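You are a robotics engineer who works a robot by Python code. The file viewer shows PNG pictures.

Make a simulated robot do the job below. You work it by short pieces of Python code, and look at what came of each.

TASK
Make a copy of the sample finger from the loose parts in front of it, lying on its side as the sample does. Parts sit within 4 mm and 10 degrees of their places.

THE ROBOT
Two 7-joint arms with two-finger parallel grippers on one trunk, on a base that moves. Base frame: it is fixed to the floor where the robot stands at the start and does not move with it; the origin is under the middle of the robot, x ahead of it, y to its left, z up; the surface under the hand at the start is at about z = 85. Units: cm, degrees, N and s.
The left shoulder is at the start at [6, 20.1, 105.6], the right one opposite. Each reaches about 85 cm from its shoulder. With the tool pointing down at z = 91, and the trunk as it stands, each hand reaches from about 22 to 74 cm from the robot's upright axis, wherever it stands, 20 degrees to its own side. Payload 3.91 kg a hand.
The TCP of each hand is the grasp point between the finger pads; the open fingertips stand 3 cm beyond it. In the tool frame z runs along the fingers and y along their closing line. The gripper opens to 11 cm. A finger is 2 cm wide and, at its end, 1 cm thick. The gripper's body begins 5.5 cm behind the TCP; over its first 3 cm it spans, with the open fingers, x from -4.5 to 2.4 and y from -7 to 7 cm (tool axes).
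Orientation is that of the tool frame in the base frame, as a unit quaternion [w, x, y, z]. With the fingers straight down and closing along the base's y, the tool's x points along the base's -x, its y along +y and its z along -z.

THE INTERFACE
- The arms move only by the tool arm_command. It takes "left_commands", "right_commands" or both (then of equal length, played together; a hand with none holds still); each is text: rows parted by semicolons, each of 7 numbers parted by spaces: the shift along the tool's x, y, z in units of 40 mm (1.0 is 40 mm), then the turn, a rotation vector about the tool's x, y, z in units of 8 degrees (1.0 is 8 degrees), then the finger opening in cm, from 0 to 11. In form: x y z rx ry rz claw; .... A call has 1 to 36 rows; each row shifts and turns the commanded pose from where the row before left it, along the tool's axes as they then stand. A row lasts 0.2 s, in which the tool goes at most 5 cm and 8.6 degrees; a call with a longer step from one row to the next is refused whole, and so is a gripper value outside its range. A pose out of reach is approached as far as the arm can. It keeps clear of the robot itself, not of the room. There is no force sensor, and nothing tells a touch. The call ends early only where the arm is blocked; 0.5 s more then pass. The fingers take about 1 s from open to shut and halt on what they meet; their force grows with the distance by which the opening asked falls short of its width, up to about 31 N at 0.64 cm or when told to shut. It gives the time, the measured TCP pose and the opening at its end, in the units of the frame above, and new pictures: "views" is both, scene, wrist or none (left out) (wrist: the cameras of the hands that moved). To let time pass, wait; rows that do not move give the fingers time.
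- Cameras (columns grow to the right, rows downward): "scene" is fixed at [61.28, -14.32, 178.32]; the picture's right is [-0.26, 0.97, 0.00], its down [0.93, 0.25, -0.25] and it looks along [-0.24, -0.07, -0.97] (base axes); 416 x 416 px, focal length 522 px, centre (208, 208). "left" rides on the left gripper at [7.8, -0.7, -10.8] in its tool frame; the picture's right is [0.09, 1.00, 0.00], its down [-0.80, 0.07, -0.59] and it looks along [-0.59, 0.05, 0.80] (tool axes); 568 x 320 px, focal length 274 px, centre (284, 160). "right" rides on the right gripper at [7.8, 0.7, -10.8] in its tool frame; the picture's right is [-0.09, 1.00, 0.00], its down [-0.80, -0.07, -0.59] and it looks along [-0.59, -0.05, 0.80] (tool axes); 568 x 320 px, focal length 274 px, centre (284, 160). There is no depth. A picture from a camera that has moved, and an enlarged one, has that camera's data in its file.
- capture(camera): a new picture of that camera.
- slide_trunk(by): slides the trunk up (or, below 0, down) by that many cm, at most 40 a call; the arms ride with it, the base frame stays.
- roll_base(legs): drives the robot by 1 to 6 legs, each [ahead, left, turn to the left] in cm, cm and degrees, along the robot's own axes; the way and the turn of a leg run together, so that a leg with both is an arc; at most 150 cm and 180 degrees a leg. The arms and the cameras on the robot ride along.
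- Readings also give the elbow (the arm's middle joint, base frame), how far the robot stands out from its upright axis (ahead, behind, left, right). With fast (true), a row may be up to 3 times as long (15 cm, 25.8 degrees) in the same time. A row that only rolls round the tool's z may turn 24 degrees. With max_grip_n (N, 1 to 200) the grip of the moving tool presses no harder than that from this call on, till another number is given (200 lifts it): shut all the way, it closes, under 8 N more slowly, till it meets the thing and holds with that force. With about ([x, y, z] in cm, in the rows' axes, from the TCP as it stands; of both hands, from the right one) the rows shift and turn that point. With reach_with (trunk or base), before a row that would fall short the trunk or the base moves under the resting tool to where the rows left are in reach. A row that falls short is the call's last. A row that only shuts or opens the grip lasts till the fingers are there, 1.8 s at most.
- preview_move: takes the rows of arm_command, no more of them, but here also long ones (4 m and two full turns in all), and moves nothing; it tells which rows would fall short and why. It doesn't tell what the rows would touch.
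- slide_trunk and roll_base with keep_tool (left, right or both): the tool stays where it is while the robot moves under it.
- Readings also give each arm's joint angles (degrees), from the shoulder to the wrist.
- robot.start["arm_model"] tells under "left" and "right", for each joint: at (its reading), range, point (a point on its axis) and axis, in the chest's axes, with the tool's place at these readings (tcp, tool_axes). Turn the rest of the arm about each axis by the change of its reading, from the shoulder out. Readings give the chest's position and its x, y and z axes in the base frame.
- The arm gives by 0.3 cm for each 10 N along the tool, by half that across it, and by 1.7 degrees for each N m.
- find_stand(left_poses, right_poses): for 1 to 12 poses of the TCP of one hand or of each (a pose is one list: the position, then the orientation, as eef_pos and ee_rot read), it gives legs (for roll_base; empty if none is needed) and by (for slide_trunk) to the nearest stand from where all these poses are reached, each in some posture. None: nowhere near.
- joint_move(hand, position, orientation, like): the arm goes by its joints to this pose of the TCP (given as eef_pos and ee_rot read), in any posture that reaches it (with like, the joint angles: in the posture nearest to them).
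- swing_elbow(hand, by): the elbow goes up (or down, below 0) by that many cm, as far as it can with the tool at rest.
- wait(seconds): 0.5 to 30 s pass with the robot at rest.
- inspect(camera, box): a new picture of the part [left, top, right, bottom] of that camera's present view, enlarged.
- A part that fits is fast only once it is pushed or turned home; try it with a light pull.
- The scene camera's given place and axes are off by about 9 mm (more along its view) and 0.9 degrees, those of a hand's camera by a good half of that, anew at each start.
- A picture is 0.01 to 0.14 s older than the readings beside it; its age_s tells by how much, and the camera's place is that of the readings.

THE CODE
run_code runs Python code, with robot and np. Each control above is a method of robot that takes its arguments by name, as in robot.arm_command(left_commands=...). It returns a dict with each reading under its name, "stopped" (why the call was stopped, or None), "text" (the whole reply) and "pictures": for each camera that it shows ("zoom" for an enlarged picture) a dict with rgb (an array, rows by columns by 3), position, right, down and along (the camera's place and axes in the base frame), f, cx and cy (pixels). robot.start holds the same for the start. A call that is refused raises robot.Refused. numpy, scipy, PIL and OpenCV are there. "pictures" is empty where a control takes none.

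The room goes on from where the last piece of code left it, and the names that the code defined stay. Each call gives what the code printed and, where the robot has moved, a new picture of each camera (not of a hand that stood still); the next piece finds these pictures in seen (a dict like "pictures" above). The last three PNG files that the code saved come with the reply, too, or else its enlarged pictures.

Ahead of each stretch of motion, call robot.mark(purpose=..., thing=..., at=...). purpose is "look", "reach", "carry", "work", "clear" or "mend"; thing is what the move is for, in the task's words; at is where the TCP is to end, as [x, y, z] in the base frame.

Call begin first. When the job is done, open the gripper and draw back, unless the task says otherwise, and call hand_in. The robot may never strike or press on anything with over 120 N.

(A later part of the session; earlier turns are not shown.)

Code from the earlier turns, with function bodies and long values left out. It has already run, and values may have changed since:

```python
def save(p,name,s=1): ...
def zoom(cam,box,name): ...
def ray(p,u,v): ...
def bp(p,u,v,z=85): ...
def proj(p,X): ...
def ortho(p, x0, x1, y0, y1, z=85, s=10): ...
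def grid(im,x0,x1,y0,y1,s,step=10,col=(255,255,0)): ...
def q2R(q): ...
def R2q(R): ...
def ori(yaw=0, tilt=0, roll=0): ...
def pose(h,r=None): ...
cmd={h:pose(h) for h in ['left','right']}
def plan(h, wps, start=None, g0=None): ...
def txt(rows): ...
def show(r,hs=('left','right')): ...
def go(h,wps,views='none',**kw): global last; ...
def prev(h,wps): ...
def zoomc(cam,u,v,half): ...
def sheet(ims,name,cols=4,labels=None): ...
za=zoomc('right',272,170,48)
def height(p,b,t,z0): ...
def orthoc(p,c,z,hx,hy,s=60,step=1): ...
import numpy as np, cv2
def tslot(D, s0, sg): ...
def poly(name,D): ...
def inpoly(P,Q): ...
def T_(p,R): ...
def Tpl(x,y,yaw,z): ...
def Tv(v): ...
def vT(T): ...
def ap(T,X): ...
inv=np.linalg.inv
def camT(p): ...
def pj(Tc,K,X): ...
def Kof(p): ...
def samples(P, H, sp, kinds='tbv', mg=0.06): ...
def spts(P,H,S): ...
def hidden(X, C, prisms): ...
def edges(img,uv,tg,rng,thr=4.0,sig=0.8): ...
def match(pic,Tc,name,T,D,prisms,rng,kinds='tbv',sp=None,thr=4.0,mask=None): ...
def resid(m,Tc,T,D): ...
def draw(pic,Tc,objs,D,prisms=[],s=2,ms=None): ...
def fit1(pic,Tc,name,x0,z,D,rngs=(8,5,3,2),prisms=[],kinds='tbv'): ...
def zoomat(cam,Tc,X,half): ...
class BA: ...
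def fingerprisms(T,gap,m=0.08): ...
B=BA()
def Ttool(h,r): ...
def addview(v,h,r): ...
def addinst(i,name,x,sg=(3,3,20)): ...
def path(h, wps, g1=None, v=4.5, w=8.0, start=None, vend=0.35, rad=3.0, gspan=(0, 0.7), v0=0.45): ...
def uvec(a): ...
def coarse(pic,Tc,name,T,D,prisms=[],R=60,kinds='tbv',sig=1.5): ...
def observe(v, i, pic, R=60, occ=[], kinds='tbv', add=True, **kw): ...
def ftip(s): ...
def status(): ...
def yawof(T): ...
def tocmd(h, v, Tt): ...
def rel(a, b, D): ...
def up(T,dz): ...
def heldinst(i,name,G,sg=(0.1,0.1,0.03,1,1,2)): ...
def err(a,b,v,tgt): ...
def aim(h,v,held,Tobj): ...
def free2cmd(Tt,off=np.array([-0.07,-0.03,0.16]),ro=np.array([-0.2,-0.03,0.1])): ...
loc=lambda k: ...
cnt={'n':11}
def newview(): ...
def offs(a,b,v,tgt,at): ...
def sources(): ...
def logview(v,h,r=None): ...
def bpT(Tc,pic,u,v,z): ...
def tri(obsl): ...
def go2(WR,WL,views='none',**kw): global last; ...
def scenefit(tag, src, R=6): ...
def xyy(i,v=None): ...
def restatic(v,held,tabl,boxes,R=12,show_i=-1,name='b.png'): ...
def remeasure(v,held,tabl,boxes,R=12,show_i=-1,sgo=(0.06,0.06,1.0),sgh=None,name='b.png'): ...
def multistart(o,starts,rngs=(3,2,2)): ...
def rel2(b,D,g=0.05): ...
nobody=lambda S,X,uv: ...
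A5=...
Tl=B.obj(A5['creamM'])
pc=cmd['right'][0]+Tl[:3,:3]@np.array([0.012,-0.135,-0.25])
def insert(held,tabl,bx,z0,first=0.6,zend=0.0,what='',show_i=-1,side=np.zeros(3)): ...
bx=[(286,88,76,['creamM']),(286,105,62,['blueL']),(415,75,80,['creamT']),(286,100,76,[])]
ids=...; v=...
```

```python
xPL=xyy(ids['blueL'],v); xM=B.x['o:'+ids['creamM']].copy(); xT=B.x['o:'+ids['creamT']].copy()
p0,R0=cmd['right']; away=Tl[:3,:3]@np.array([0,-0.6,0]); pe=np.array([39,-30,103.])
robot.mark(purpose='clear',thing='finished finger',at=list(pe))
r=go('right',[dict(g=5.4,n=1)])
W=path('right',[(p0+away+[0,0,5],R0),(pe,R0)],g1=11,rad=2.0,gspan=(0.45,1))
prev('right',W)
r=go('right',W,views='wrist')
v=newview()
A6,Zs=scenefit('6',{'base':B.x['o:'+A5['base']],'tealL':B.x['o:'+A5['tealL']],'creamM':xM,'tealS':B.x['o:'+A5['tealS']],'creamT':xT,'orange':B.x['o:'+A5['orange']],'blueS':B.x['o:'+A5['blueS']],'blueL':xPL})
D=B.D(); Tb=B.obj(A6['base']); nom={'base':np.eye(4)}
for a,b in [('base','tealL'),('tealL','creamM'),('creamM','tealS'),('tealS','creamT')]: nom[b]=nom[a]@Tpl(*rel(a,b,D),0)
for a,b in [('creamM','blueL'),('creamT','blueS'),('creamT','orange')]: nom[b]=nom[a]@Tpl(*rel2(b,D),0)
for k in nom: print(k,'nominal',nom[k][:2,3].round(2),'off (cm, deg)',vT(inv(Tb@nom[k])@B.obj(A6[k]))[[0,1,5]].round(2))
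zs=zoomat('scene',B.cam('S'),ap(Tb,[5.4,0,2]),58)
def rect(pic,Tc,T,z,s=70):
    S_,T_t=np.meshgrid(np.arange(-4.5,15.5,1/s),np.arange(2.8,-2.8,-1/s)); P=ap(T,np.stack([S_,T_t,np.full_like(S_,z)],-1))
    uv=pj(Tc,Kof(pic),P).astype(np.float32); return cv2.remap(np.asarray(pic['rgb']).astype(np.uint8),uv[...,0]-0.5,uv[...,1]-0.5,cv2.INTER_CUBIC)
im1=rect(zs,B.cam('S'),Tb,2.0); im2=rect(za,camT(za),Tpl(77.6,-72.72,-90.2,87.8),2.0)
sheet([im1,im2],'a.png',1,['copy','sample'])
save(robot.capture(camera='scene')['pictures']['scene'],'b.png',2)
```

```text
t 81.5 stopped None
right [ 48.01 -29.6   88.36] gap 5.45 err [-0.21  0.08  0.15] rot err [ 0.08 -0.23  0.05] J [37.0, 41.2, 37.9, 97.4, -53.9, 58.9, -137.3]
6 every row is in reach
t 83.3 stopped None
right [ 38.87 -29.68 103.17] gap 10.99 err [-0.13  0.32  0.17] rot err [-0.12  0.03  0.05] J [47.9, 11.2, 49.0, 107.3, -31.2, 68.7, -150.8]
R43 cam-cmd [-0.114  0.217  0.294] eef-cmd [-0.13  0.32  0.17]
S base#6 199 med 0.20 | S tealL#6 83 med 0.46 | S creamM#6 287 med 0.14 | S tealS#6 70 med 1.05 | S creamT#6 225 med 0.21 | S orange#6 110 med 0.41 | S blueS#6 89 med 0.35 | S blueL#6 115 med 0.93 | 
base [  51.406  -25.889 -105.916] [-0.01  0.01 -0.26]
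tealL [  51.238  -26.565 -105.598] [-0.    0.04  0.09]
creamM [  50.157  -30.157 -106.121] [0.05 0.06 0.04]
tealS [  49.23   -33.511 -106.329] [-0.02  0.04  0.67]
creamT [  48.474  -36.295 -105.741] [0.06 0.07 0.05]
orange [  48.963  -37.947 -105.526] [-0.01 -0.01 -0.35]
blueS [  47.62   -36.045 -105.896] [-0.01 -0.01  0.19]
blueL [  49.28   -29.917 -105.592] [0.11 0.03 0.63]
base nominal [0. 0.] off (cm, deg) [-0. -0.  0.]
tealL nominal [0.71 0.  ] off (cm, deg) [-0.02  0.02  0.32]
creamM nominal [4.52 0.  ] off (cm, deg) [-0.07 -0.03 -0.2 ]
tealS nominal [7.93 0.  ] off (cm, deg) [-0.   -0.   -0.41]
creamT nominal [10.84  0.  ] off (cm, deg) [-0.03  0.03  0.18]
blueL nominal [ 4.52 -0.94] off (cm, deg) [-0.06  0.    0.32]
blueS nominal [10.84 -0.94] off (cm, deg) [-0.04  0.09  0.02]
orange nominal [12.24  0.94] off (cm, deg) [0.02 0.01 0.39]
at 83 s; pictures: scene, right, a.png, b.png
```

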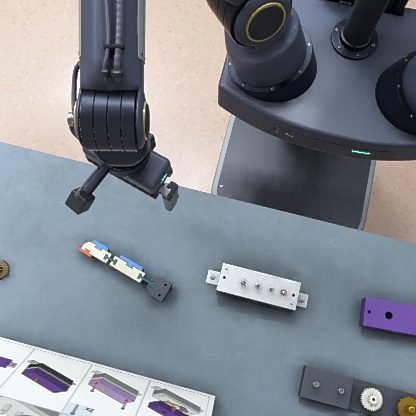

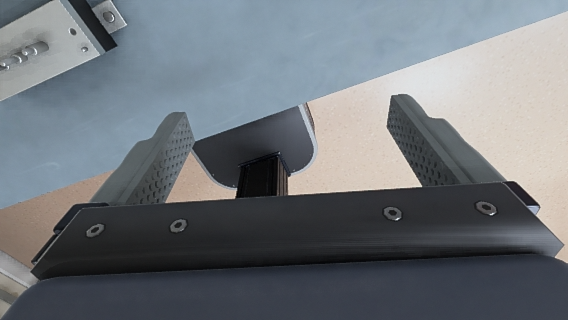

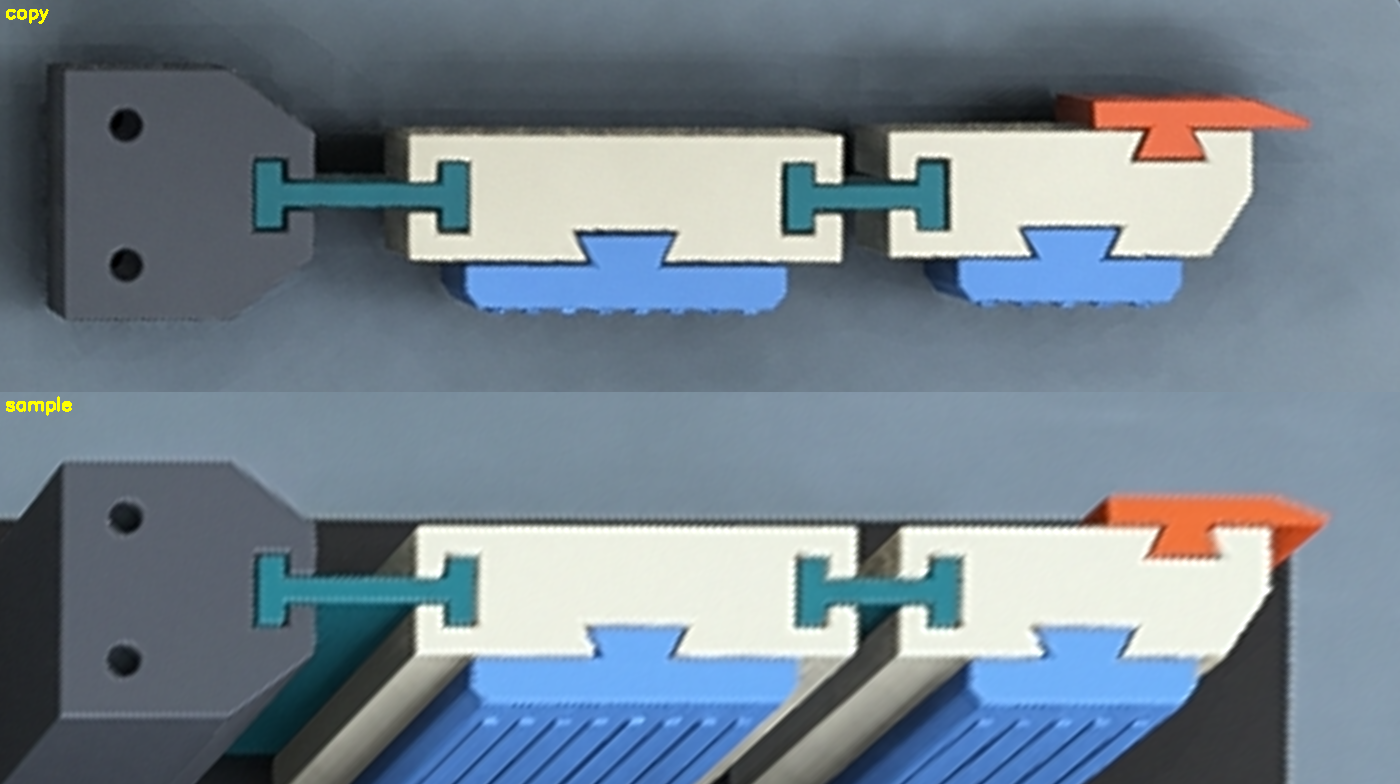

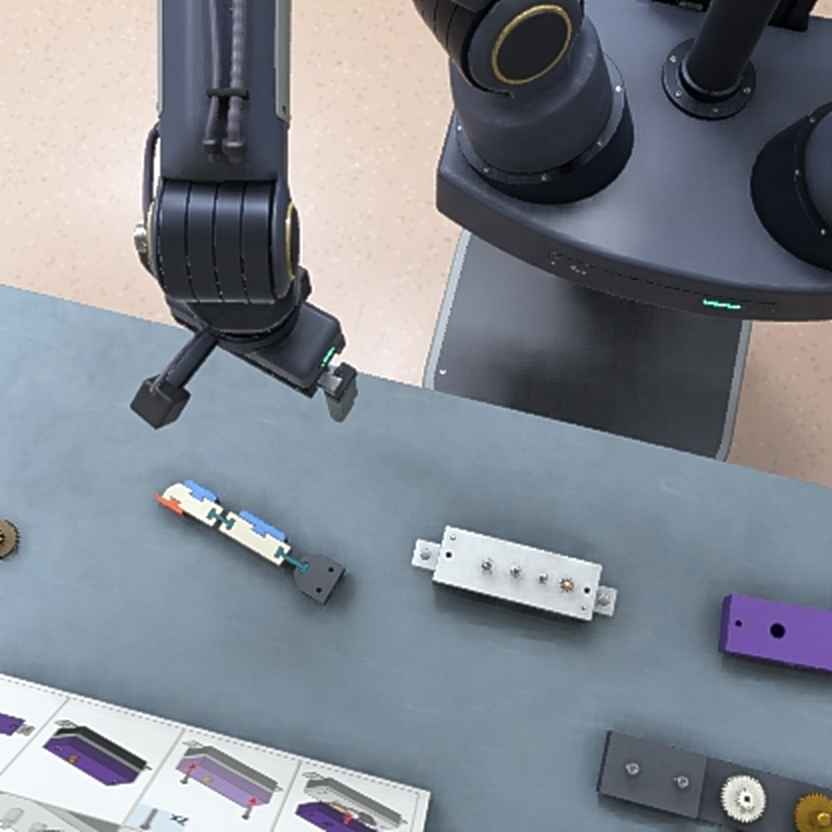

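Request:
hand_in()

```text
Handed in.
```

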